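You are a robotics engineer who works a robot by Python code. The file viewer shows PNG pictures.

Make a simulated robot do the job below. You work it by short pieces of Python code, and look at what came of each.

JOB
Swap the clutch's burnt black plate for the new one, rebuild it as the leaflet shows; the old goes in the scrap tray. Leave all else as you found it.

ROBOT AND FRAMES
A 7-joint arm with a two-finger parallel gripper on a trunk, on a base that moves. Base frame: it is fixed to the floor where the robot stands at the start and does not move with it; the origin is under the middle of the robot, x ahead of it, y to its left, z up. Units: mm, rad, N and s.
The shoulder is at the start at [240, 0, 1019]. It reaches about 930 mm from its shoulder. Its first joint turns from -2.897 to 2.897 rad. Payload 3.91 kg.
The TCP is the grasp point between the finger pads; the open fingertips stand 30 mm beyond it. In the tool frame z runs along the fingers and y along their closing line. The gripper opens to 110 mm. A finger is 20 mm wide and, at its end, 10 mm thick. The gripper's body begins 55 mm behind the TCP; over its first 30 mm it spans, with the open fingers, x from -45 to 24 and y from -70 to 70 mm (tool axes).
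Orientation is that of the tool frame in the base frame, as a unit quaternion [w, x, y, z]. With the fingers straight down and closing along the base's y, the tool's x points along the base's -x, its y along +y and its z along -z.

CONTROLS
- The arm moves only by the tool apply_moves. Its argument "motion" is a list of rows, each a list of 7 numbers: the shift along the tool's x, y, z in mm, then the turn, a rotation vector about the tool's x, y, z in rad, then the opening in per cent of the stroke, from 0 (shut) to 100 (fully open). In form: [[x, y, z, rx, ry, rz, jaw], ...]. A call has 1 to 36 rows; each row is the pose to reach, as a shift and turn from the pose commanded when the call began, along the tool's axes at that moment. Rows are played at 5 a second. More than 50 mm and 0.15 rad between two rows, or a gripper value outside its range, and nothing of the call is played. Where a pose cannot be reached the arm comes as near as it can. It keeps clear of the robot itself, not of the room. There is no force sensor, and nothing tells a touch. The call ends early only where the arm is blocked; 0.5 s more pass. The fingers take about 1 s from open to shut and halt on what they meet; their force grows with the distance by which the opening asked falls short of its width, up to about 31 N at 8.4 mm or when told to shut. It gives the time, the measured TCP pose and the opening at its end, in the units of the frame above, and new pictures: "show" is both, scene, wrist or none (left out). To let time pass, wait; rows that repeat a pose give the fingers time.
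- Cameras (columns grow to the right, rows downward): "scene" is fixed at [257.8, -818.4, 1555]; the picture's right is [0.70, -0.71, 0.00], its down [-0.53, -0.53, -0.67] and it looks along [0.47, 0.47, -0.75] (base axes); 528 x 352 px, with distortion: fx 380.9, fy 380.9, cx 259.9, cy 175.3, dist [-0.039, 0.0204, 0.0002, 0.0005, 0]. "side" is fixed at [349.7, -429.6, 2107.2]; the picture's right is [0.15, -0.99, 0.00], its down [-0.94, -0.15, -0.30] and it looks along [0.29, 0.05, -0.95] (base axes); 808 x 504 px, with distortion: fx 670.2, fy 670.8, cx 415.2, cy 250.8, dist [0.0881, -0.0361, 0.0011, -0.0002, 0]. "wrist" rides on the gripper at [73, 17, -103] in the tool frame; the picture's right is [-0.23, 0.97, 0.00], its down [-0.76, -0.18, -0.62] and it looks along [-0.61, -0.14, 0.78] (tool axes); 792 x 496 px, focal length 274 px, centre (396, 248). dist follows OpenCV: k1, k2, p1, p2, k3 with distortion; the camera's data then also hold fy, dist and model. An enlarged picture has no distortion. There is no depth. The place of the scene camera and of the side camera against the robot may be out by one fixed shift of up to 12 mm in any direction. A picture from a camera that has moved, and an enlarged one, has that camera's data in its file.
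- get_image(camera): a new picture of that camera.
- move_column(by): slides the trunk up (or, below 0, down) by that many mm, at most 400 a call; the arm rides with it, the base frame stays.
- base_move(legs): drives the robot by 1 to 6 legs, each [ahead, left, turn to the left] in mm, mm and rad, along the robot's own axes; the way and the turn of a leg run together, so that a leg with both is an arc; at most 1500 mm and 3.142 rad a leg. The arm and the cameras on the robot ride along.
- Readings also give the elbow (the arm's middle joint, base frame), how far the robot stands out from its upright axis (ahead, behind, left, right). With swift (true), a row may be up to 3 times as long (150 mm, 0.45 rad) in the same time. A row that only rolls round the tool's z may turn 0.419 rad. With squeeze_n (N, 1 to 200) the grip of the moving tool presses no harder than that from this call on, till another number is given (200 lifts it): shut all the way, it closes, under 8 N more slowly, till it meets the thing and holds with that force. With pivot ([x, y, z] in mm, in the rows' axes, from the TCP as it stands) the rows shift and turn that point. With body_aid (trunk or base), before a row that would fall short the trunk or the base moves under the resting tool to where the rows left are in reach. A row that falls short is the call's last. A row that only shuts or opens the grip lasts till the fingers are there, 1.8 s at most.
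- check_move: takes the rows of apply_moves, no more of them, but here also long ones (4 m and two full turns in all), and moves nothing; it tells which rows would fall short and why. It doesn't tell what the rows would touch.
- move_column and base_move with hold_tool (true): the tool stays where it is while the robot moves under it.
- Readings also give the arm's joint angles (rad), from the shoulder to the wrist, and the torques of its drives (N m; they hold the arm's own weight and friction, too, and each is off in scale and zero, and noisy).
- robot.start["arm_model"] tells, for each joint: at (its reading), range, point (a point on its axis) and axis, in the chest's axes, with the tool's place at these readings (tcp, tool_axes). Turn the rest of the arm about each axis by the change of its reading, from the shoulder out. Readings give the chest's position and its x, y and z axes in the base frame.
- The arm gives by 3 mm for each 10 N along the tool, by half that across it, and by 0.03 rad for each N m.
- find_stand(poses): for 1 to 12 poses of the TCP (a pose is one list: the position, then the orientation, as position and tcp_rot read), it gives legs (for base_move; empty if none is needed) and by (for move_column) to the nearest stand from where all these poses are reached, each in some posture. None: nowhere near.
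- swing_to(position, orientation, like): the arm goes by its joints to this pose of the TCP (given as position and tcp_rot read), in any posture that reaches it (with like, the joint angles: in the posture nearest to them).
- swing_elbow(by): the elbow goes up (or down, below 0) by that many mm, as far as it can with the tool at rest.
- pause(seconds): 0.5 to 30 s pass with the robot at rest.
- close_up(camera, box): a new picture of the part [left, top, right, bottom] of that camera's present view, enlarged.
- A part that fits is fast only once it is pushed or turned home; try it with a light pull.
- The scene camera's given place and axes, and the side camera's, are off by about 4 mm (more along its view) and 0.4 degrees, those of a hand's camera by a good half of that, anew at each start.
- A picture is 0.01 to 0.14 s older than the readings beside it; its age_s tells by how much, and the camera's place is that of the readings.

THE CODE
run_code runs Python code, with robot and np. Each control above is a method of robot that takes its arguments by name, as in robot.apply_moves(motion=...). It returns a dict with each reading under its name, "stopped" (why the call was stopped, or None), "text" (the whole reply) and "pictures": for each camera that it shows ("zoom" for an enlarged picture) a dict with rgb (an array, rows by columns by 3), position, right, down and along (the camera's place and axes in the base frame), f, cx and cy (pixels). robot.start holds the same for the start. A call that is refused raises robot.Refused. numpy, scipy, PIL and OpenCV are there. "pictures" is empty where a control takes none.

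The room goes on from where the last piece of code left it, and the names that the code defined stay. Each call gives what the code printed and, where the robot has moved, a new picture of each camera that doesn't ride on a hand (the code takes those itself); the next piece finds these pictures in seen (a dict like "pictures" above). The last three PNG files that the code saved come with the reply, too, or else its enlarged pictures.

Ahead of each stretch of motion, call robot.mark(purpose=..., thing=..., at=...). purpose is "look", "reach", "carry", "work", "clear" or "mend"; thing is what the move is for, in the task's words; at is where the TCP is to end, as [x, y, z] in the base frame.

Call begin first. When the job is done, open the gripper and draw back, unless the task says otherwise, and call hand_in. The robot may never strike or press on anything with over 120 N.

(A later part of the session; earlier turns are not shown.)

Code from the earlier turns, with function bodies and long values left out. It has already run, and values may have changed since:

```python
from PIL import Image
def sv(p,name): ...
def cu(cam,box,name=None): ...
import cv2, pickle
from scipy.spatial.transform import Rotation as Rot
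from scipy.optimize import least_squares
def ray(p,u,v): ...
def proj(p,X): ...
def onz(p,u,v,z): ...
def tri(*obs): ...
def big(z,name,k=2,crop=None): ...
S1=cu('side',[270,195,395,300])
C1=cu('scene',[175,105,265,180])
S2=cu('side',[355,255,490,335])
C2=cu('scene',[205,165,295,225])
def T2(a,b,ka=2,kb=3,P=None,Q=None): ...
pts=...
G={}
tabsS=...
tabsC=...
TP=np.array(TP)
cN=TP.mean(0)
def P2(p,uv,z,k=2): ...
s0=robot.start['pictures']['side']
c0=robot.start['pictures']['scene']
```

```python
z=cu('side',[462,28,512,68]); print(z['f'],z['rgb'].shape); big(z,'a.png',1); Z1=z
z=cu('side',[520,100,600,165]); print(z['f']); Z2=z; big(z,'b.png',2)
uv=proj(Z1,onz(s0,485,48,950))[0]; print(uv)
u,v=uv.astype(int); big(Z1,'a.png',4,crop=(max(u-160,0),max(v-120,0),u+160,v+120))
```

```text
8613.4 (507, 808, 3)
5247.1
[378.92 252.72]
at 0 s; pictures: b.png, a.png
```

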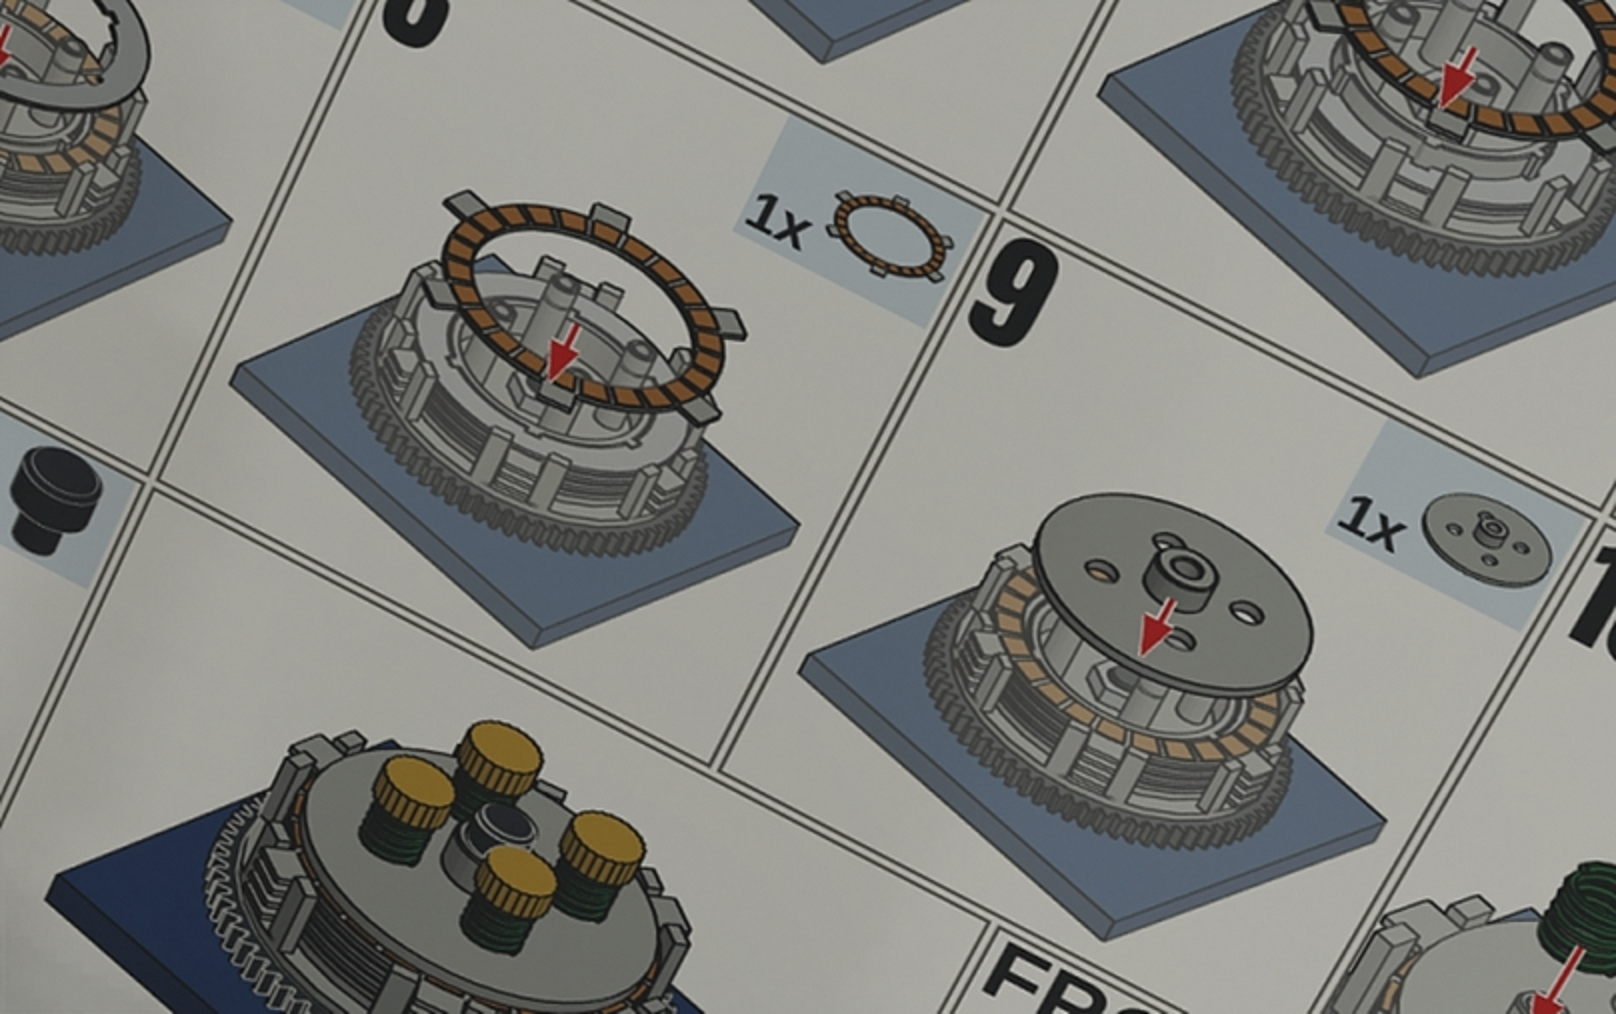

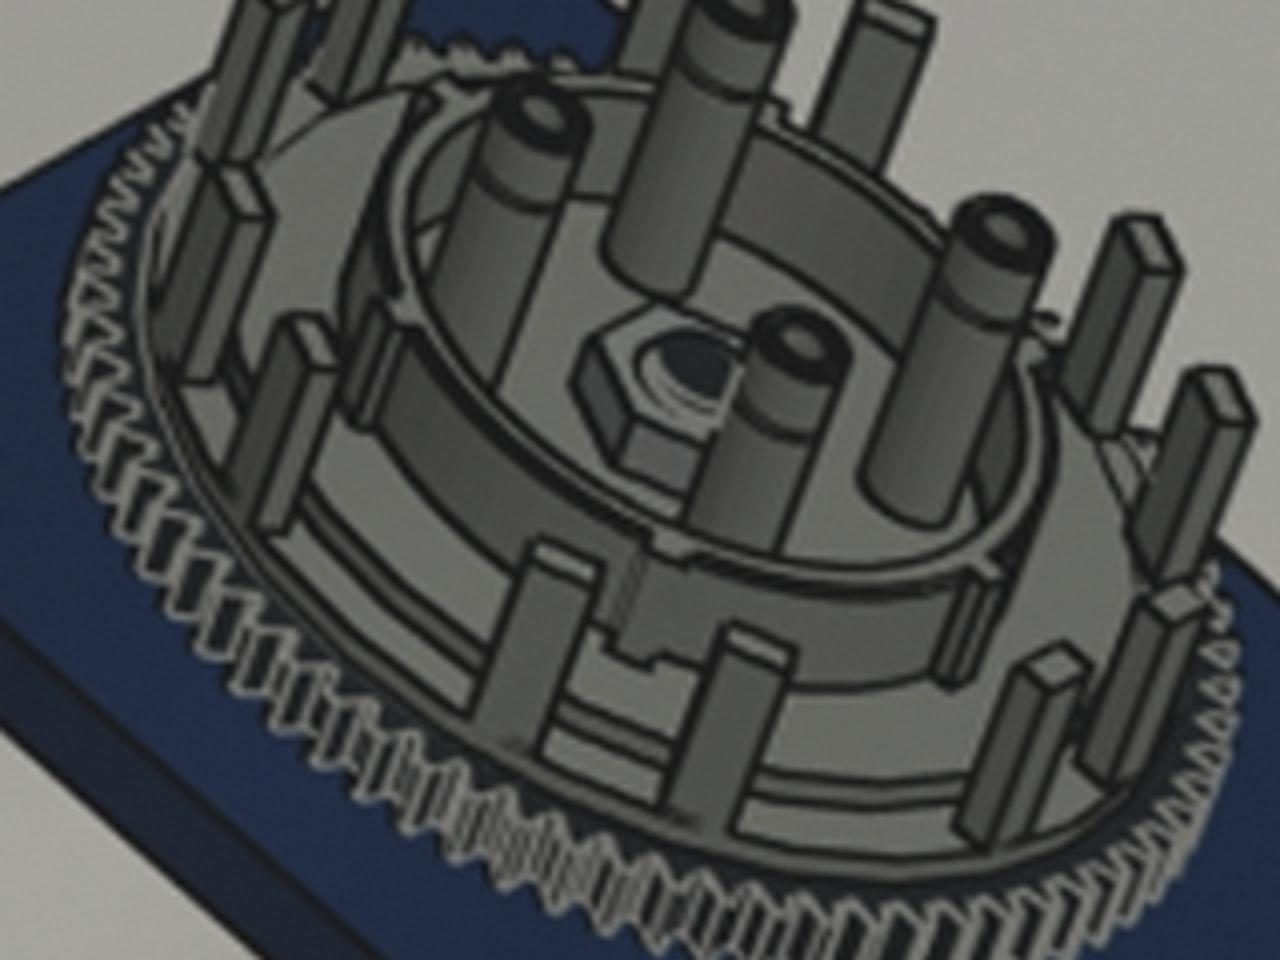

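```python
W0=cu('wrist',[355,190,487,285]); big(W0,'a.png',2); print({k:v for k,v in W0.items() if k!='rgb'})
F0=cu('scene',[100,110,200,200]); big(F0,'b.png',3)
W1=cu('wrist',[230,140,620,330]); big(W1,'c.png',2)
r=robot.check_move(motion=[[-300,170,110,0,0,0,40]]); print(r['text'])
```

```text
{'position': array([ 358.5, -352. , 1202.3]), 'right': array([ 0.23,  0.97, -0.  ]), 'down': array([ 0.76, -0.18,  0.62]), 'along': array([ 0.61, -0.14, -0.78]), 'f': 1431.0, 'cx': 265.5, 'cy': 302.8, 'age_s': 0.042}
every row is in reach
at 0 s; pictures: scene, side, a.png, b.png, c.png
```

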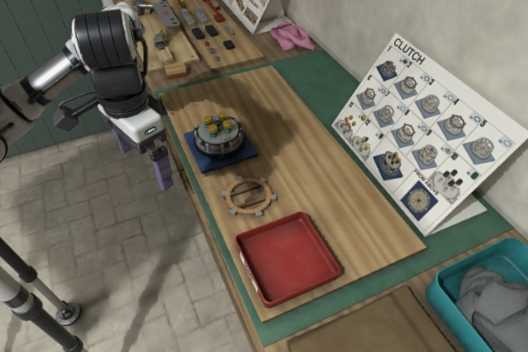

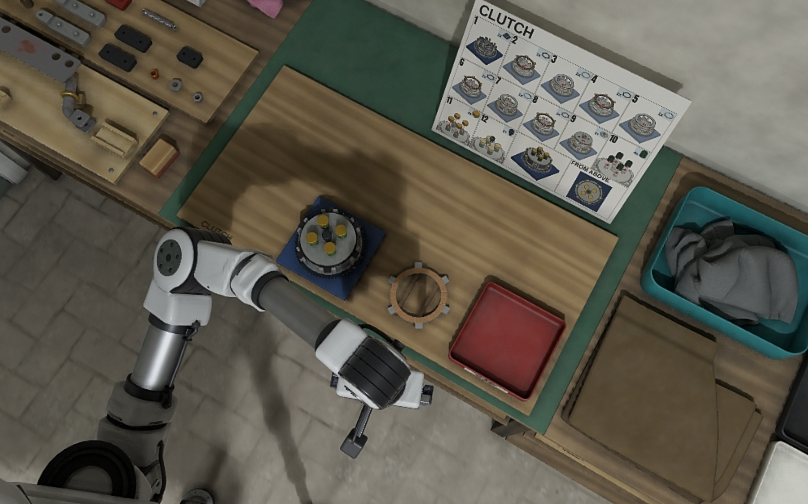

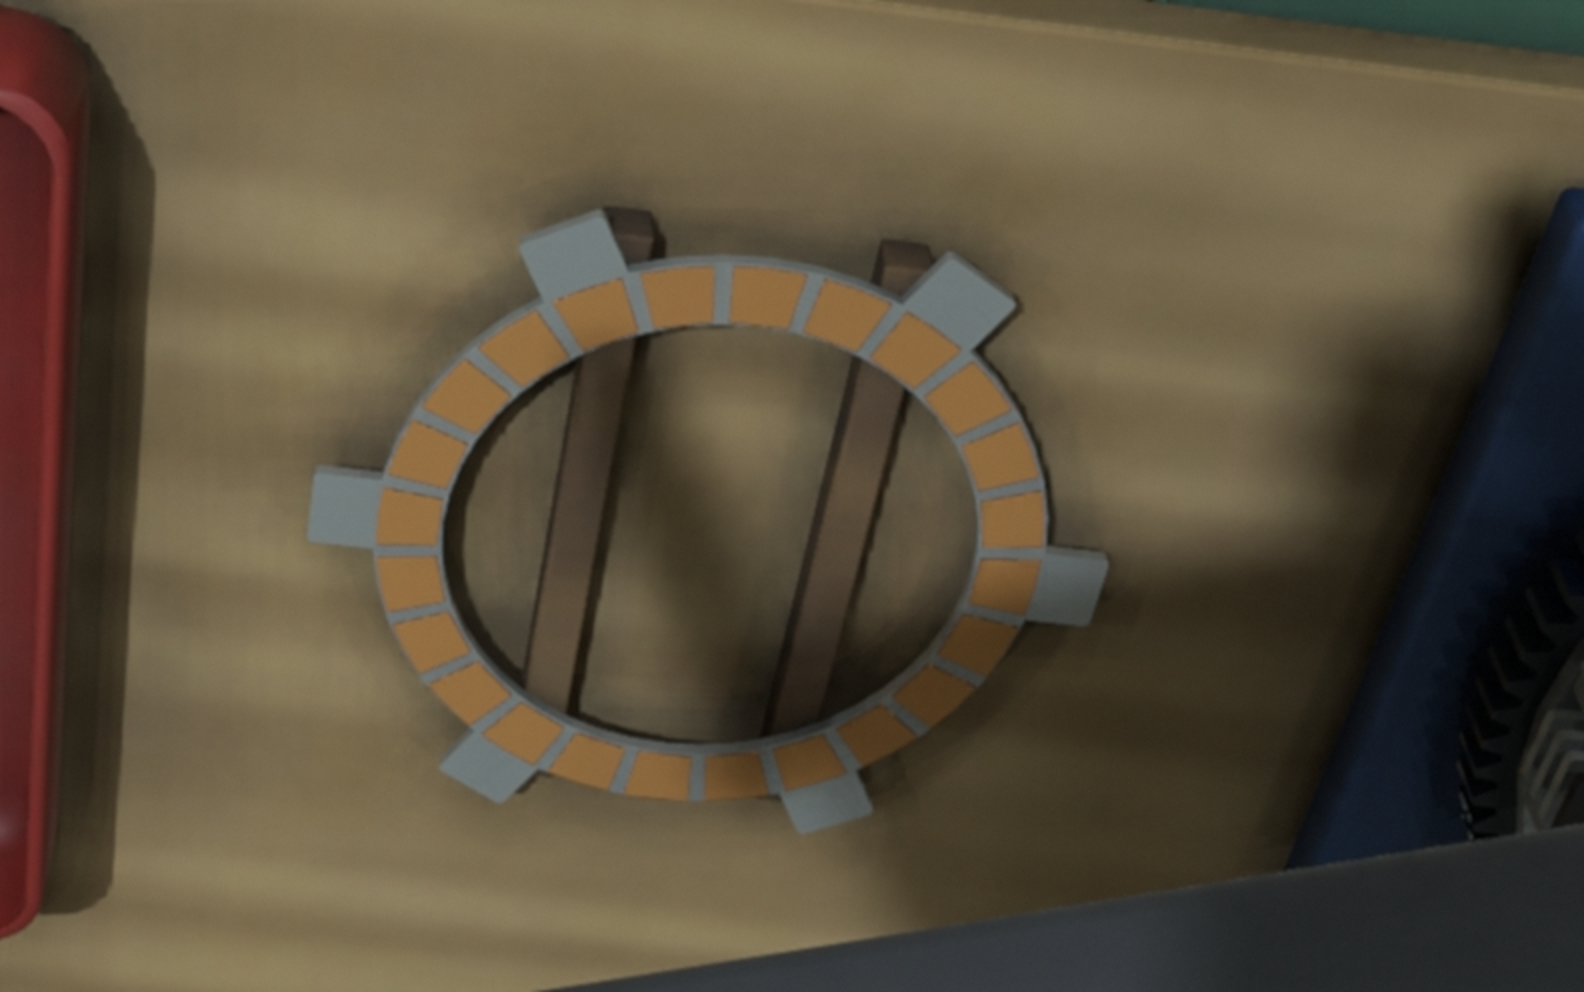

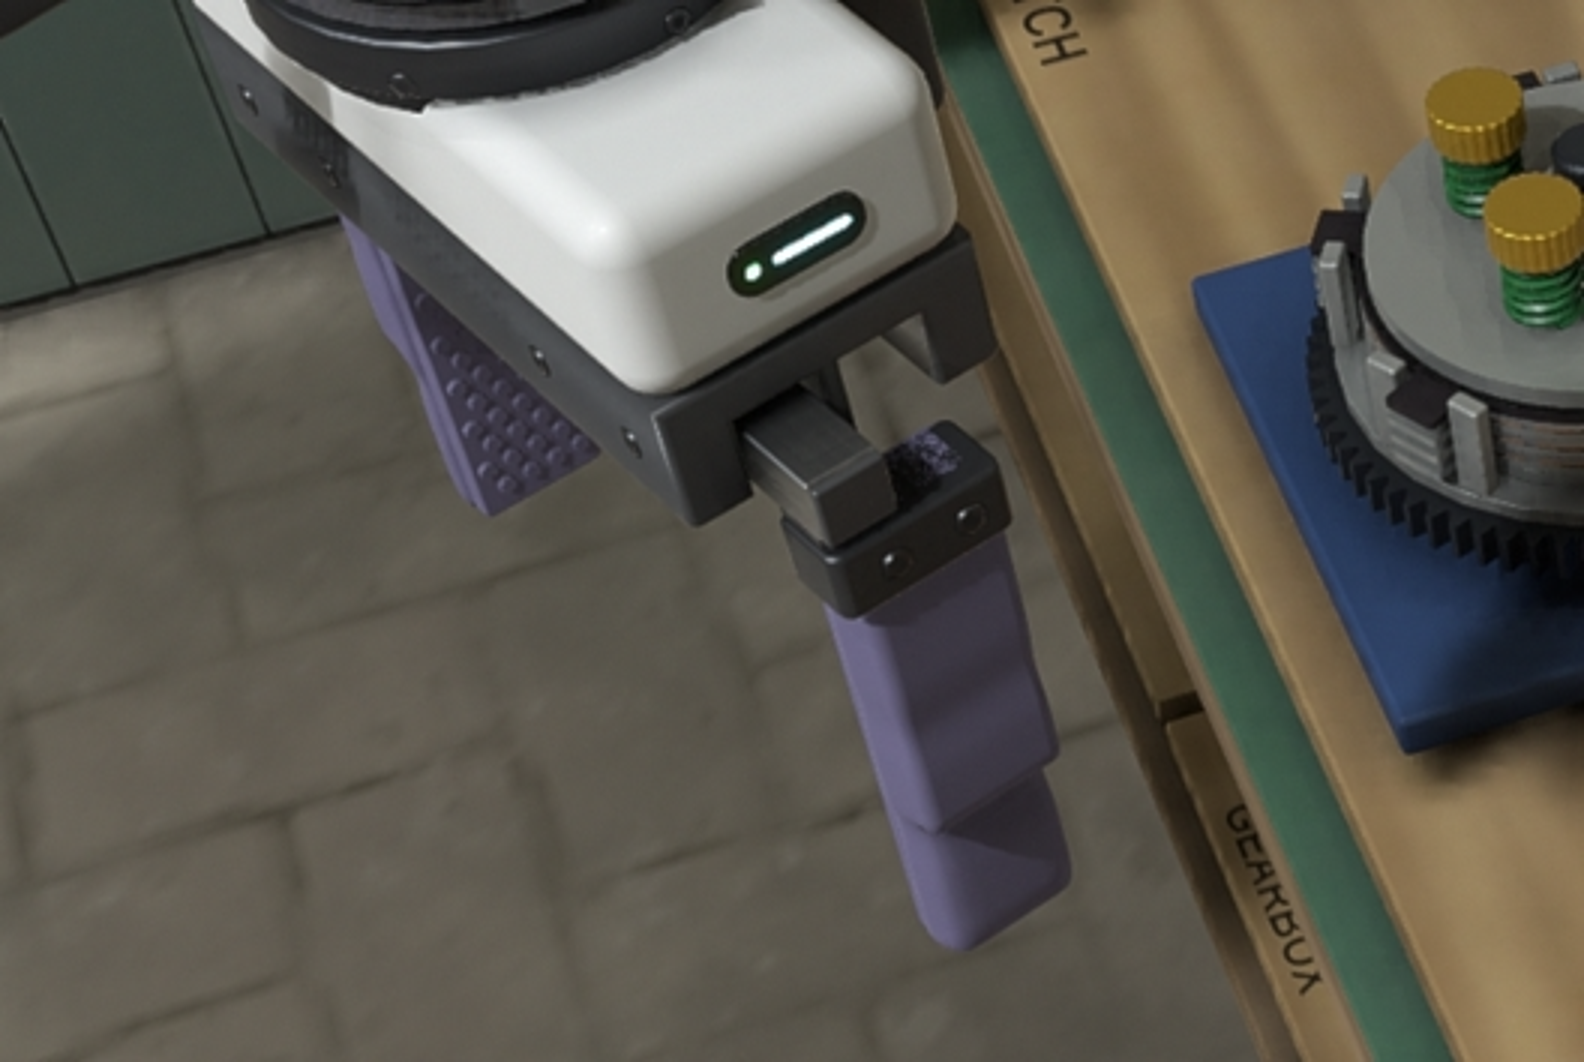

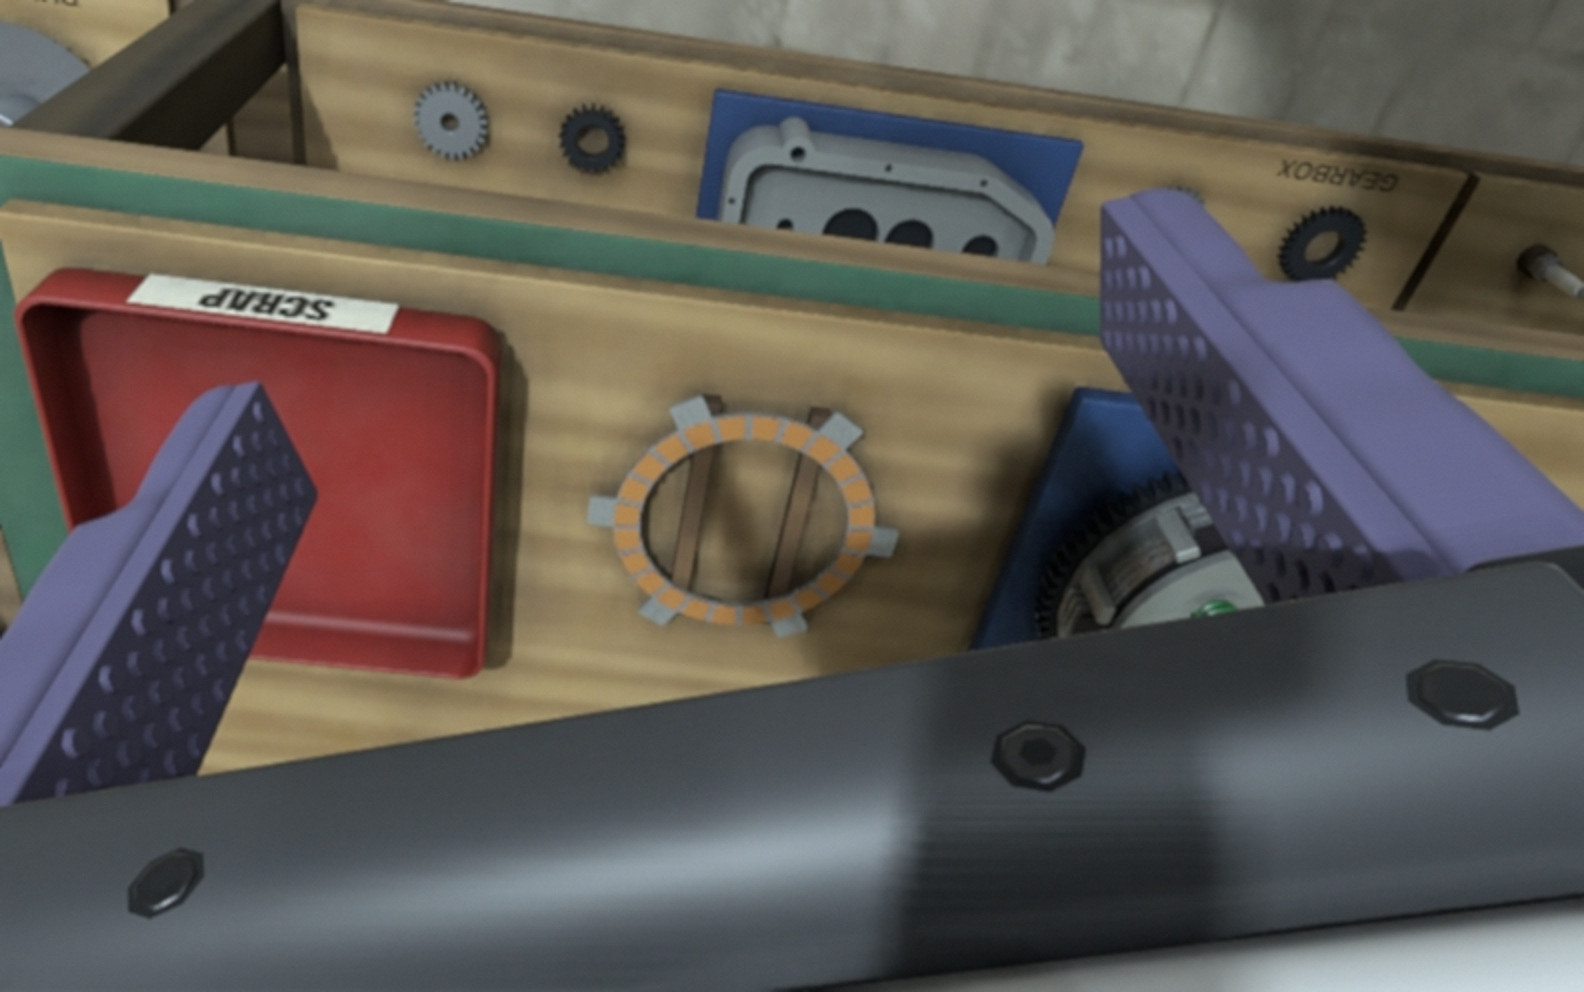

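```python
def Rq(q): return Rot.from_quat([q[1],q[2],q[3],q[0]]).as_matrix()
st=robot.start; p0=np.array(st['position']); R0=Rq(st['tcp_rot']); print(R0, st['tcp_rot'])
def up(uv,k): return (np.array(uv)+.5)*k-.5
tips=np.array([[10,-55,30],[-10,-55,30],[10,55,30],[-10,55,30]])
print(up(proj(W1,p0+tips@R0.T),2))
print('obs',[(259,383),(317,494),(1101,207),(1101,343)])
print('cam in tool',R0.T@(W1['position']-p0),R0.T@W1['right'],R0.T@W1['down'],R0.T@W1['along'])
for uv in [(259,383),(317,494),(1101,207),(1101,343)]:
    X=P2(W1,uv,p0[2]-30); print(R0.T@(X-p0))
print('scene',up(proj(F0,p0+tips@R0.T),3))
tabsW=[((872,810),(802,833)),((500,802),(440,767)),((308,541),(315,471)),((521,247),(601,214)),((951,257),(1015,305)),((1108,562),(1088,625))]
WP=[]
for i,t in enumerate(tabsW):
    for j,uv in enumerate(t):
        X=P2(W0,uv,832); WP.append(X); print(X, X-TP[2*i+j])
WP=np.array(WP); print(WP.mean(0), WP.mean(0)-cN, np.linalg.norm(WP-WP.mean(0),axis=1).mean(), np.linalg.norm((TP-cN)[:,:2],axis=1).mean())
```

```text
[[-1.  0. -0.]
 [-0.  1.  0.]
 [ 0.  0. -1.]] [-0.001, 0.0, 1.0, 0.001]
[[ 265.6   389.97]
 [ 326.01  503.62]
 [1082.96  216.3 ]
 [1083.45  355.99]]
obs [(259, 383), (317, 494), (1101, 207), (1101, 343)]
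cam in tool [  74.11   18.31 -103.62] [-0.23  0.97  0.  ] [-0.76 -0.18 -0.63] [-0.61 -0.14  0.78]
[ 11.27 -55.34  29.91]
[ -7.97 -55.49  29.87]
[10.65 57.2  30.14]
[-8.58 57.31 30.1 ]
scene [[ 925.36  986.93]
 [1041.82  909.52]
 [ 499.4   588.23]
 [ 613.01  522.12]]
[ 704.25 -371.53  832.  ] [-12.19  -0.2   -0.04]
[ 706.92 -384.42  832.  ] [-11.5    0.41  -0.16]
[ 687.67 -434.68  832.  ] [-11.56   0.72   0.04]
[ 677.35 -442.89  832.  ] [-12.01   0.87   1.41]
[ 624.79 -451.69  832.  ] [-10.39   0.49   0.57]
[ 611.54 -446.76  832.  ] [-11.26   0.64   1.52]
[ 578.51 -405.24  832.  ] [-9.07  0.53 -0.82]
[ 575.63 -392.3   832.  ] [-10.07   0.17  -0.12]
[ 594.87 -342.47  832.  ] [-10.19  -0.64  -0.32]
[ 605.57 -334.13  832.  ] [-9.83 -0.83 -0.79]
[ 658.48 -325.47  832.  ] [-10.96  -0.85  -0.45]
[ 671.   -330.09  832.  ] [-10.59  -0.31  -1.12]
[ 641.38 -388.47  832.  ] [-10.8    0.08  -0.02] 65.36906494623857 66.29937286470447
at 0 s; pictures: none, as the robot has not moved
```

```python
def Rpsi(psi):
    a=np.radians(psi); y=np.array([np.cos(a),np.sin(a),0]); z=np.array([0,0,-1.]); x=np.cross(y,z); return np.stack([x,y,z],1)
print(Rpsi(90))
cmd={'p':p0.copy(),'psi':90.,'jaw':110.}
LOG=[]
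def sm(u):
    u=np.clip(u,0,1); return u*u*(3-2*u)
def plan(segs):
    # segs: dicts p (target), psi, n (rows), ov (rows of overlap with the one before), jaw (mm, set at the segment's start + jd rows)
    p=cmd['p'].copy(); psi=cmd['psi']; t=0; S=[]; J=[]
    for s in segs:
        q=np.array(s.get('p',p),float); a=s.get('psi',psi); d=np.linalg.norm(q-p)
        n=s.get('n') or int(np.ceil(max(d*1.5/44,abs(np.radians(a-psi))*1.5/0.145,2)))
        t0=max(t-s.get('ov',0),0); S.append((t0,n,q-p,a-psi)); t=max(t,t0+n); p=q; psi=a
        if 'jaw' in s: J.append((t0+1+s.get('jd',0),s['jaw']))
    out=[]; jaw=cmd['jaw']
    for k in range(1,int(t)+1):
        P=cmd['p'].copy(); A=cmd['psi']
        for t0,n,d,da in S: f=sm((k-t0)/n); P=P+f*d; A+=f*da
        for tj,j in J:
            if k>=tj: jaw=j
        out.append((P,A,jaw))
    return out
def rows_of(path):
    R=Rpsi(cmd['psi']); rows=[]
    for P,A,j in path:
        rows.append([*map(float,R.T@(P-cmd['p'])),0.,0.,float(-np.radians(A-cmd['psi'])),float(np.clip(j/1.1,0,100))])
    return rows
def play(path,show=None,**kw):
    global last
    rows=rows_of(path)
    if show: kw['show']=show
    r=robot.apply_moves(motion=rows,**kw); last=r
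    cmd.update(p=np.array(path[-1][0],float),psi=path[-1][1],jaw=path[-1][2])
    Rm=Rq(r['tcp_rot']); e=Rot.from_matrix(Rm@Rpsi(cmd['psi']).T).as_rotvec()
    print('t',r['time_s'],'n',len(rows),'cmd',cmd['p'],round(cmd['psi'],1),'meas-cmd',np.array(r['position'])-cmd['p'],'rot mrad',e*1000,'w',r['gripper_width'],'STOP '+str(r['stopped']) if r['stopped'] else '')
    LOG.append((dict(cmd),{k:v for k,v in r.items() if k!='pictures'}))
    return r
def go(*segs,**kw): return play(plan(segs),**kw)
def chk(*segs): print(robot.check_move(motion=rows_of(plan(segs)))['text'])
OFF=np.array([7,0.5,5.])
tgt=G['C']-OFF+[0,0,60]
segs=[dict(p=tgt,psi=114,jaw=38,jd=2,n=12)]
chk(*segs)
robot.mark(purpose='reach',thing='gold spring cap (near one)',at=list(map(float,tgt)))
r=go(*segs,show='wrist'); print(r['text']); w=r['pictures']['wrist']; sv(w,'a.png')
Wa=cu('wrist',[300,120,520,290]); big(Wa,'b.png',2)
Ca=cu('scene',[165,85,265,175]); big(Ca,'c.png',3)
```

```text
[[-1.  0.  0.]
 [ 0.  1.  0.]
 [ 0.  0. -1.]]
every row is in reach
t 2.8 n 12 cmd [ 690.32 -213.91  967.94] 114.0 meas-cmd [-0.72  1.11  0.66] rot mrad [ 1.54  2.37 -1.72] w 37.8 
time_s: 2.8
position: [689.6, -212.8, 968.6]
tcp_rot: [-0.001, -0.207, 0.978, 0.001]
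gripper_width: 37.8
joint angles: [-0.447, 1.787, 1.358, 1.724, 1.318, 1.744, 1.403]
joint torques: [-0.85, 20.48, -9.97, -1.91, -0.02, 0.08, 0.03]
elbow: [568.5, 121.8, 1102.3]
joints allow a turn about the tool's z of: [1.571, -4.538]
trunk travel left (down, up): [-534.0, 149.0]
robot x, y, heading: [1.7, 0.4, 0.003]
stands out: [738.0, 340.0, 340.0, 340.0]
chest position: [140.9, -0.1, 1018.4]
chest axes: [[1.0, 0.0, -0.0001], [0.0, 1.0, 0.0], [0.0001, 0.0, 1.0]]
at 3 s; pictures: scene, side, a.png, b.png, c.png
```

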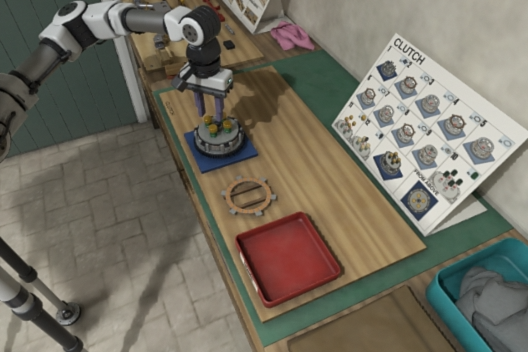

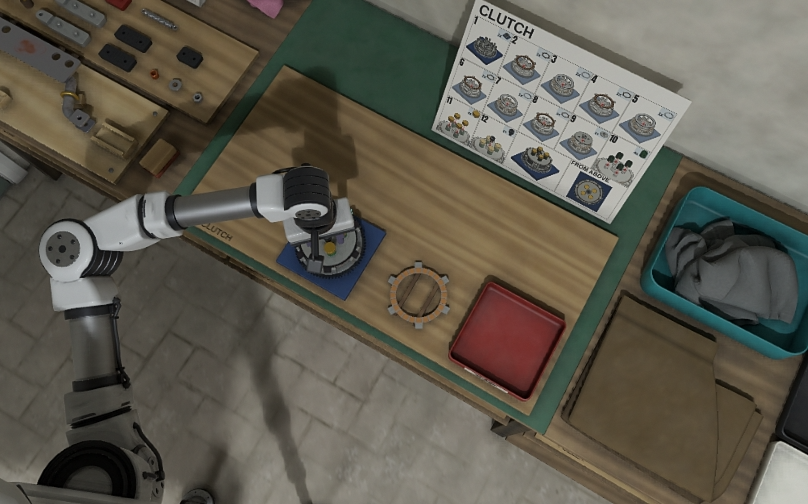

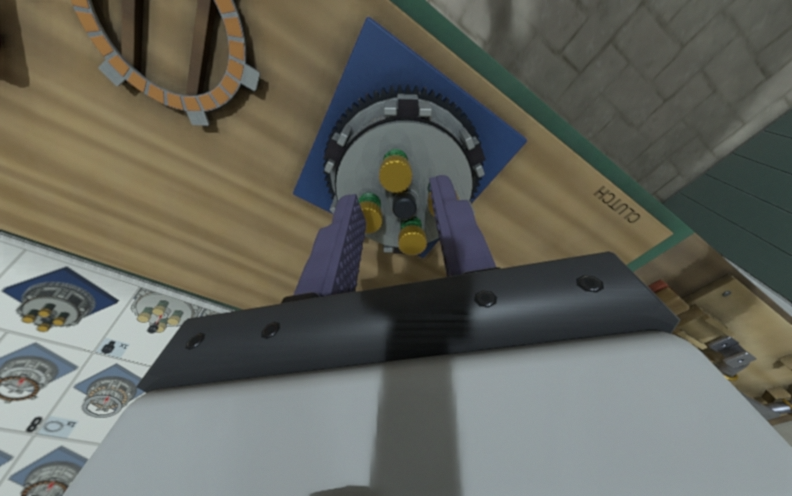

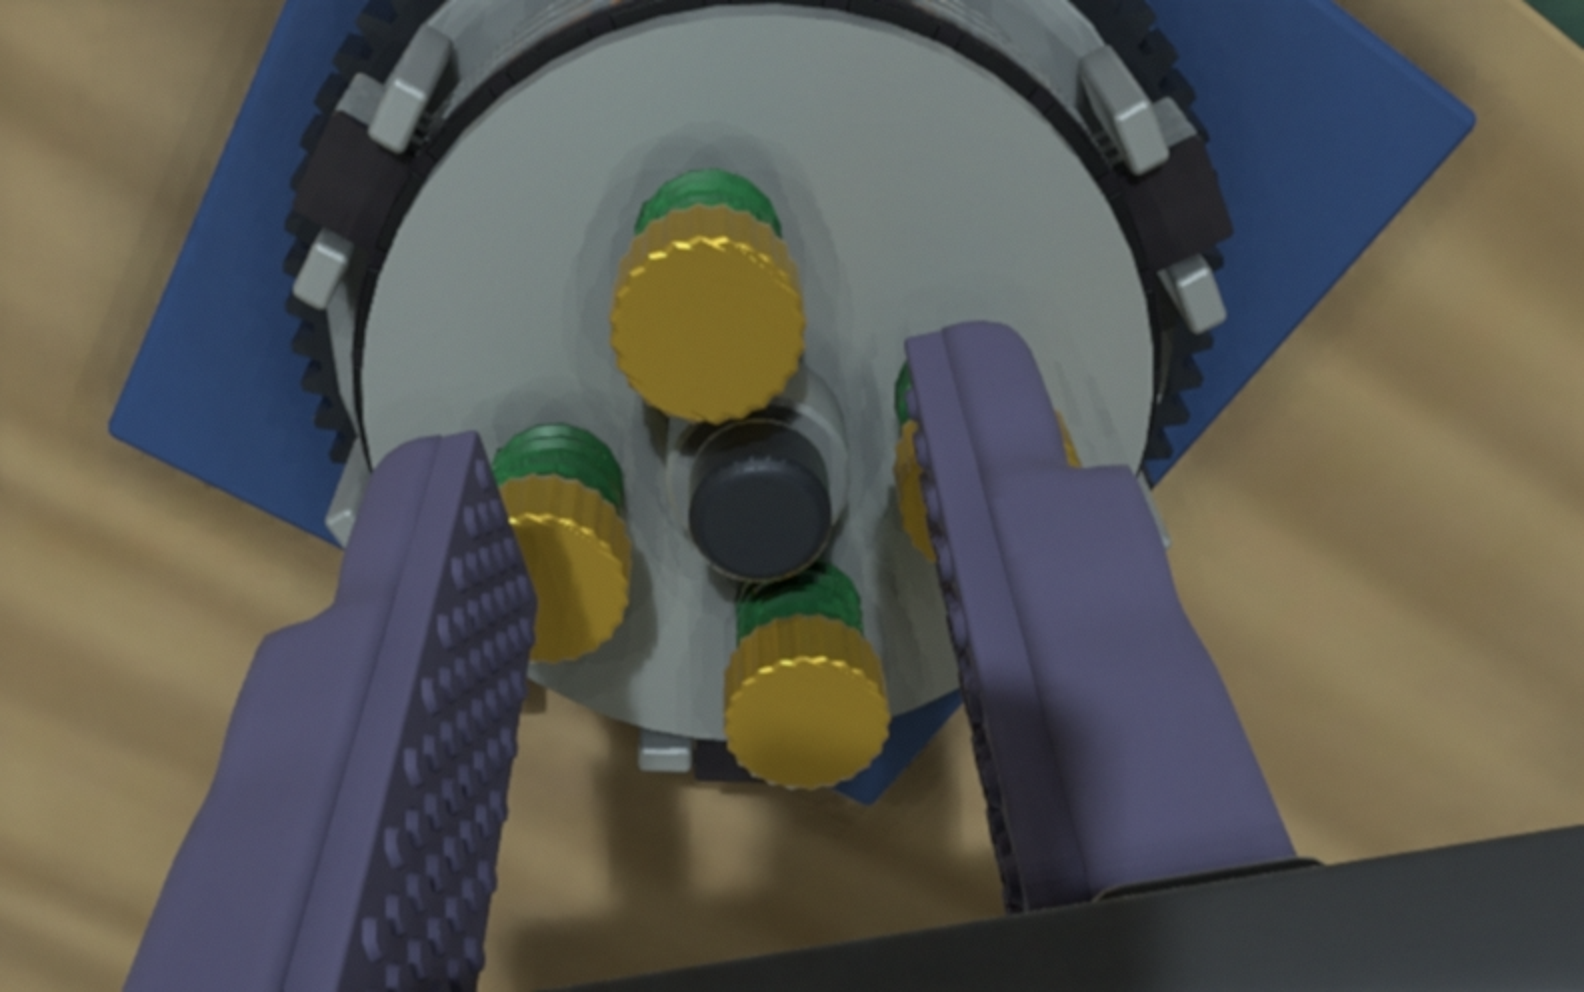

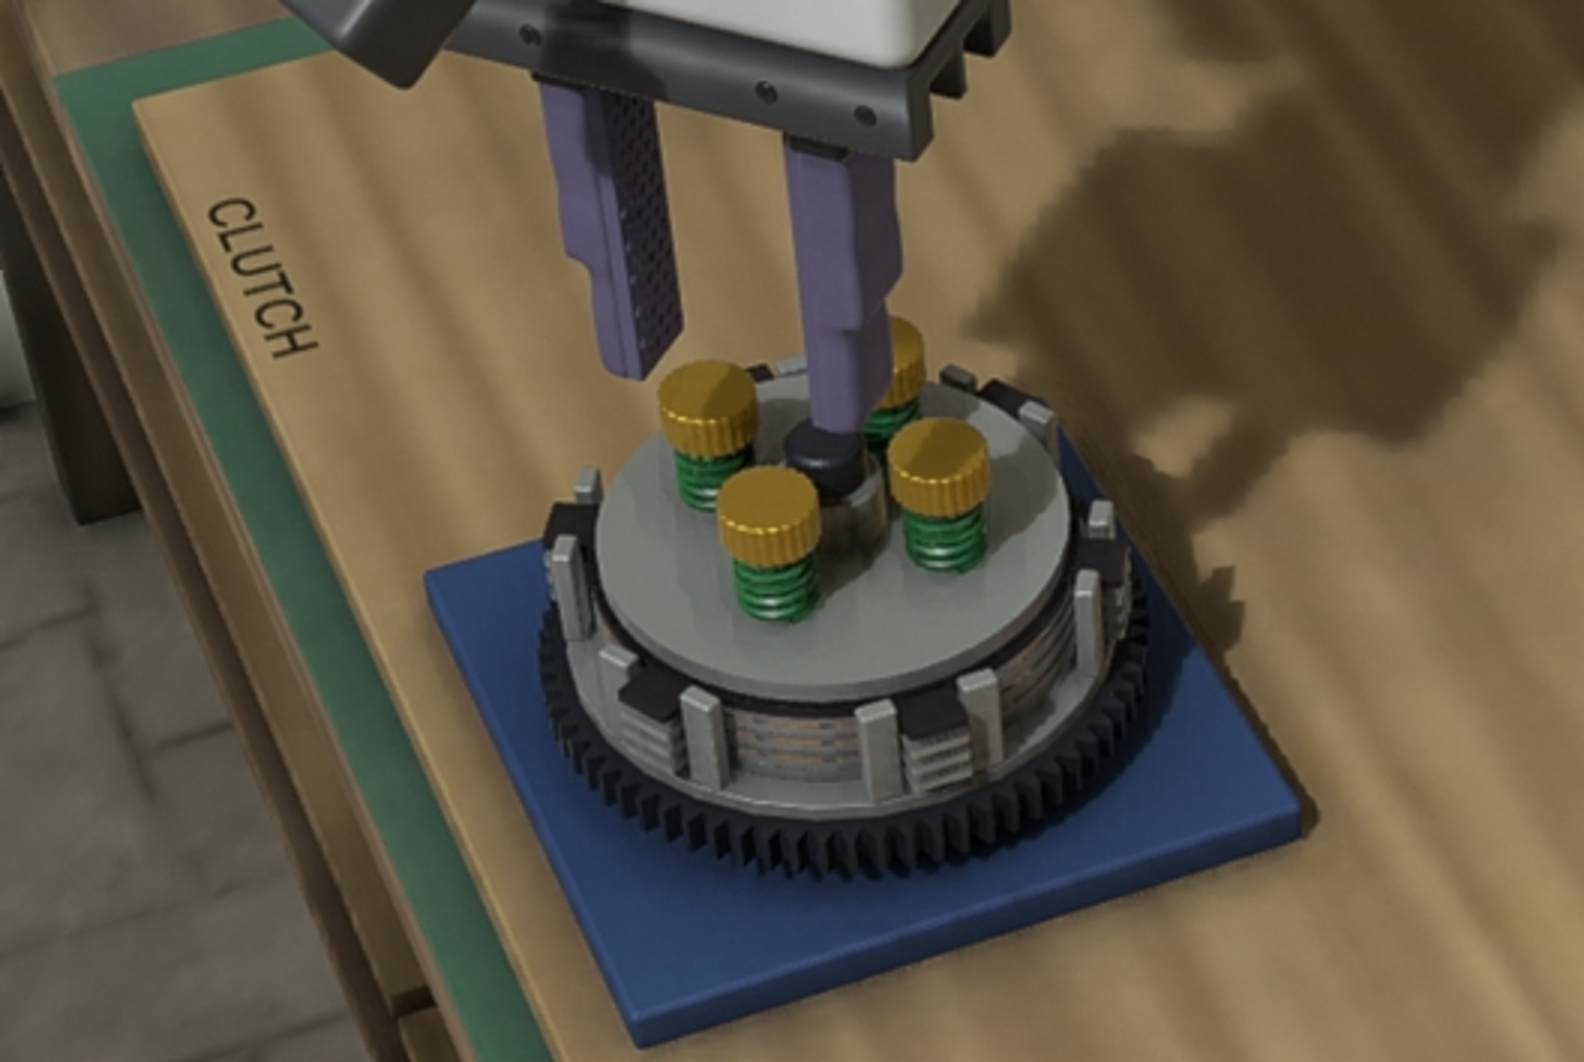

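```python
def pose(r): return np.array(r['position'],float),Rq(r['tcp_rot'])
pa,Ra=pose(last)
for W,(p,R) in [(W1,(p0,R0)),(Wa,(pa,Ra))]:
    print('cam in tool',R.T@(W['position']-p),np.round(1000*R.T@W['right']),np.round(1000*R.T@W['down']),np.round(1000*R.T@W['along']))
def dn(uv,k): return (np.array(uv,float)+.5)/k-.5
WC_t=np.array([73.,17,-103]); 
M=Ra.T@np.stack([Wa['right'],Wa['down'],Wa['along']],1); WC_R=Rot.from_matrix(M).as_matrix()
def wcam(pic,ps,x):
    p,R=ps; Rc=R@Rot.from_rotvec(x[3:6]).as_matrix()@WC_R
    return dict(position=p+R@(WC_t+x[:3]),right=Rc[:,0],down=Rc[:,1],along=Rc[:,2],f=pic['f'],cx=pic['cx'],cy=pic['cy'],rgb=pic['rgb'])
def fcam(pic,x):
    Q=Rot.from_rotvec(x[3:6]).as_matrix(); d=dict(pic)
    d.update(position=np.array(pic['position'])+x[:3],right=Q@pic['right'],down=Q@pic['down'],along=Q@pic['along']); return d
POSES={'0':(p0,R0),'a':(pa,Ra)}
OBS=[] # (camtype, pic, posekey, pointname or ('tool',posekey,xyz), uv)
def ob(ct,pic,pk,name,uv,k): OBS.append((ct,pic,pk,name,dn(uv,k)))
for n,(a,b) in pts.items():
    if n in('plate','plug'): continue
    ob('side',S1,None,n,a,2); ob('scene',C1,None,n,b,3)
for i in range(6):
    for j in range(2):
        n=f'T{i}{j}'; G[n]=TP[2*i+j]
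        ob('side',S2,None,n,tabsS[i][j],2); ob('scene',C2,None,n,tabsC[i][j],3); ob('wrist',W0,'0',n,tabsW[i][j],2)
for n,uv in [('C',(708.5,331)),('A',(807.5,724)),('br',(110,428)),('bl',(1475,120))]: ob('wrist',Wa,'a',n,uv,2)
for s,uv in [((1,-1),(259,383)),((-1,-1),(317,494)),((1,1),(1101,207)),((-1,1),(1101,343))]: ob('wrist',W1,'0',('0',s,110.1),uv,2)
for s,uv in [((1,-1),(476,432)),((-1,-1),(536,603)),((1,1),(906,341))]: ob('wrist',Wa,'a',('a',s,37.8),uv,2)
for s,uv in [((1,1),(643,377)),((-1,1),(683,328))]: ob('scene',Ca,None,('a',s,37.8),uv,3)
ob('scene',F0,None,('0',(1,1),110.1),(492,516),3)
def bundle(verbose=True):
    names=sorted({o[3] for o in OBS if isinstance(o[3],str)}); pk=sorted(POSES)
    def unpack(x):
        return x[:6],x[6:12],x[12:18],x[18:21],x[21:24],{k:x[24+6*i:30+6*i] for i,k in enumerate(pk)},{n:x[24+6*len(pk)+3*i:27+6*len(pk)+3*i] for i,n in enumerate(names)}
    def res(x,det=False):
        xw,xc,xs,sh,fg,dp,P=unpack(x); out=[]; D=[]
        PS={k:(POSES[k][0]+dp[k][:3],Rot.from_rotvec(dp[k][3:]).as_matrix()@POSES[k][1]) for k in pk}
        for ct,pic,k,n,uv in OBS:
            cam=wcam(pic,PS[k],xw) if ct=='wrist' else fcam(pic,xc if ct=='scene' else xs)
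            if isinstance(n,str): X=P[n]
            else: X=PS[n[0]][0]+PS[n[0]][1]@np.array([n[1][0]*(10+fg[0]),n[1][1]*(n[2]/2+fg[1]),30+fg[2]])
            e=(proj(cam,X)[0]-uv)*np.linalg.norm(X-cam['position'])/cam['f']; out+=list(e/0.3); D.append((ct,n,e))
        if det: return D
        out+=list(xw[:3]/1.5)+list(xw[3:]/0.003)+list((xc[:3]-sh)/3)+list((xs[:3]-sh)/3)+list(xc[3:]/0.005)+list(xs[3:]/0.005)+list(sh/7)+list(fg/[0.5,1,0.4])
        for k in pk: out+=list(dp[k][:3]/0.4)+list(dp[k][3:]/0.001)
        return np.array(out)
    x0=np.concatenate([np.zeros(24+6*len(pk))]+[G[n]-OFF for n in names])
    s=least_squares(res,x0,x_scale='jac',loss='soft_l1'); xw,xc,xs,sh,fg,dp,P=unpack(s.x)
    if verbose:
        print('wrist',xw[:3],xw[3:]*1000,'scene',xc[:3],xc[3:]*1000,'side',xs[:3],xs[3:]*1000,'fg',fg)
        for d in res(s.x,True):
            if np.abs(d[2]).max()>0.45: print(d)
    return xw,xc,xs,fg,P
XW,XC,XS,FG,PT=bundle()
for n in ['A','B','C','D','bl','bb','br','tabbot']: print(n,PT[n])
print(np.mean([PT[f'T{i}{j}'] for i in range(6) for j in range(2)],0))
```

```text
cam in tool [  74.11   18.31 -103.62] [-227.  974.    3.] [-760. -175. -626.] [-609. -144.  780.]
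cam in tool [  71.65   15.41 -103.15] [-228.  974.    0.] [-761. -178. -624.] [-607. -143.  782.]
wrist [-1.45 -0.    0.03] [ 3.01  3.38 -5.39] scene [  0.14  -1.45 -14.34] [ 2.82 -0.02  5.72] side [-1.43 -1.78 -6.2 ] [0.35 4.85 5.15] fg [-0.49  0.93 -0.02]
('scene', ('a', (1, 1), 37.8), array([-0.06,  0.57]))
A [ 741.67 -189.91  903.37]
B [ 727.71 -227.2   903.71]
C [ 690.6  -213.14  903.43]
D [ 704.65 -175.94  903.29]
bl [669.8  -99.76 823.58]
bb [ 613.67 -248.26  825.4 ]
br [ 761.75 -303.72  824.27]
tabbot [ 655.63 -211.43  869.29]
[ 645.39 -388.86  824.97]
at 3 s; pictures: none, as the robot has not moved
```

```python
POSES['a']=(cmd['p'].copy(),Rpsi(114)); POSES['0']=(p0,Rpsi(90))
XW,XC,XS,FG,PT=bundle()
for n in ['A','B','C','D','bl','bb','br','tabbot']: print(n,PT[n])
gC=PT['C']+[0,0,20]
robot.mark(purpose='reach',thing='gold spring cap (near one)',at=list(map(float,gC)))
path=plan([dict(p=gC,n=5)])
play(path)
def look(tag='',box=(330,140,470,260),sbox=None):
    W=cu('wrist',list(box)); big(W,'a.png',1.5)
    c=proj(c0,cmd['p']+OFF+[0,0,-30])[0]
    C=cu('scene',sbox or [int(c[0]-40),int(c[1]-28),int(c[0]+40),int(c[1]+28)]); big(C,'b.png',2)
    return W,C
Wb,Cb=look()
```

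```text
wrist [-1.68  0.2  -0.05] [ 3.62  4.8  -3.87] scene [ -0.89  -0.66 -12.44] [-0.34 -0.56  4.28] side [-2.53 -0.91 -5.45] [-1.16  3.79  4.16] fg [-0.5   0.93 -0.01]
('scene', ('a', (1, 1), 37.8), array([-0.01,  0.65]))
A [ 742.59 -190.91  902.61]
B [ 728.53 -228.28  903.11]
C [ 691.39 -214.17  902.79]
D [ 705.51 -176.91  902.52]
bl [ 670.8  -100.74  822.31]
bb [ 614.42 -249.36  824.58]
br [ 762.71 -305.04  823.65]
tabbot [ 656.42 -212.46  868.52]
t 4.1 n 5 cmd [ 691.39 -214.17  922.79] 114.0 meas-cmd [-0.19  0.87  0.61] rot mrad [ 1.54  2.37 -1.72] w 37.8
at 4 s; pictures: scene, side, a.png, b.png
```

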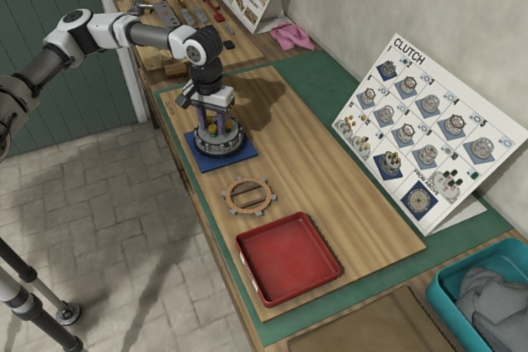

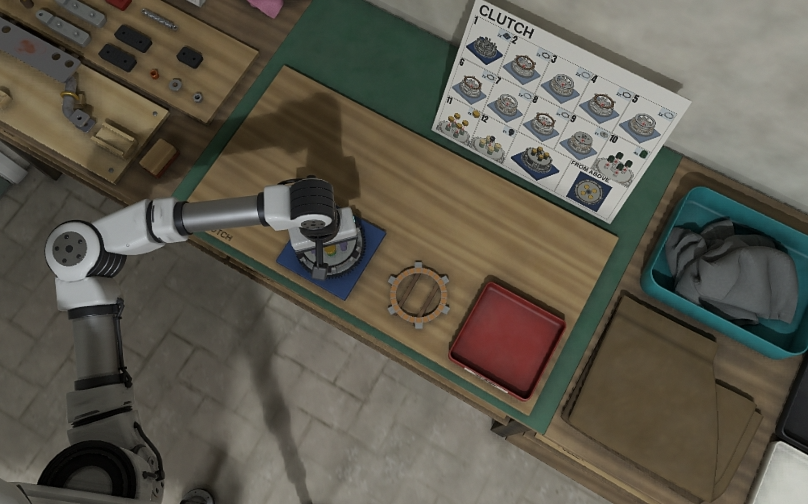

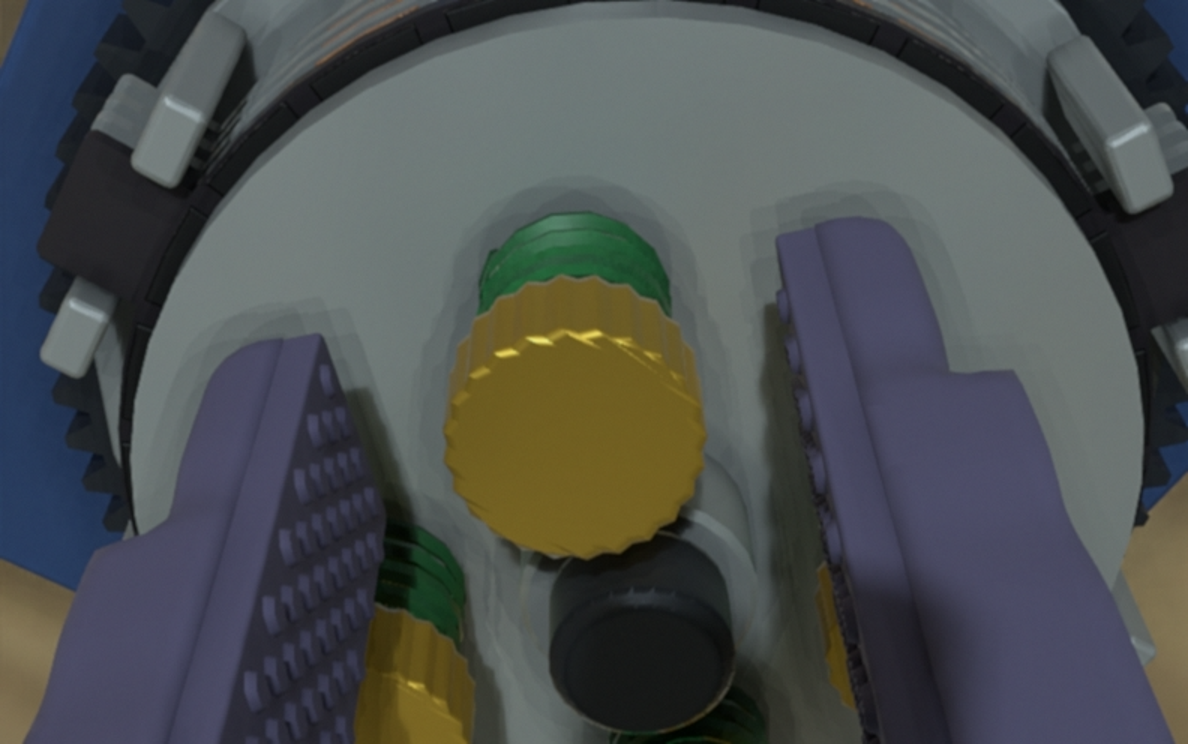

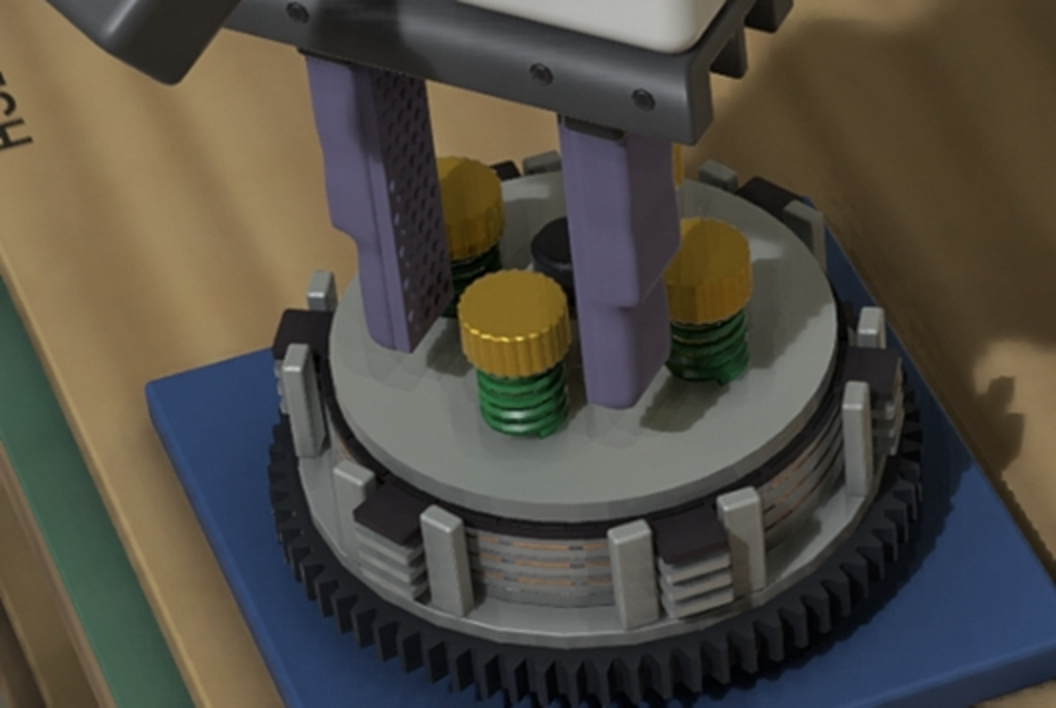

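```python
def wc(W,ps=None): return wcam(W,ps or (cmd['p'].copy(),Rpsi(cmd['psi'])),XW)
def sc(C): return fcam(C,XC)
def sd(S): return fcam(S,XS)
POSES['b']=(cmd['p'].copy(),Rpsi(114))
print('pred',up(proj(wc(Wb),PT['C']),1.5),'obs (575.5,445)')
ob('wrist',Wb,'b','C',(575.5,445),1.5)
for s,uv in [((1,-1),(322,334)),((-1,-1),(386,516)),((1,1),(777,237))]: ob('wrist',Wb,'b',('b',s,37.8),uv,1.5)
for s,uv in [((1,1),(411,350)),((-1,1),(452,298))]: ob('scene',Cb,None,('b',s,37.8),uv,2)
ob('scene',Cb,None,'C',(513,305),2)
XW,XC,XS,FG,PT=bundle()
print(PT['C'],Rpsi(114).T@(PT['C']-cmd['p']))
```

```text
pred [[567.57 444.33]] obs (575.5,445)
wrist [-1.75 -0.07 -0.04] [ 2.37  4.88 -4.29] scene [ -0.76  -0.96 -13.08] [ 0.56 -0.65  4.52] side [-2.26 -1.18 -5.72] [-0.71  3.95  4.3 ] fg [-0.52  0.91 -0.01]
('scene', ('a', (1, 1), 37.8), array([0.02, 0.66]))
('scene', ('b', (-1, 1), 37.8), array([ 0.06, -0.84]))
[ 691.32 -213.94  903.08] [-0.03  0.24 19.71]
at 4 s; pictures: none, as the robot has not moved
```

```python
robot.mark(purpose='work',thing='gold spring cap (near one)',at=list(map(float,gC+[0,0,4])))
r=play([(gC,114,0)]); print(r['joint torques'])
Wg=cu('wrist',[330,140,470,260])
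r=play([(gC+[0,0,2],114,0),(gC+[0,0,4],114,0)]); print(r['joint torques'])
Wc,Cc=look(); big(Wg,'c.png',1.5)
```

```text
t 4.9 n 1 cmd [ 691.39 -214.17  922.79] 114 meas-cmd [-0.29  1.37  0.71] rot mrad [ 1.54  2.37 -1.72] w 20.1 
[-0.29, 21.01, -10.41, -1.56, 0.01, -0.33, 0.0]
t 5.4 n 2 cmd [ 691.39 -214.17  926.79] 114 meas-cmd [-0.29  1.37 -3.29] rot mrad [ 1.54  2.37 -1.72] w 20.1 
[-1.05, 23.98, -13.82, -2.04, -0.1, 0.04, -0.01]
at 5 s; pictures: scene, side, a.png, b.png, c.png
```

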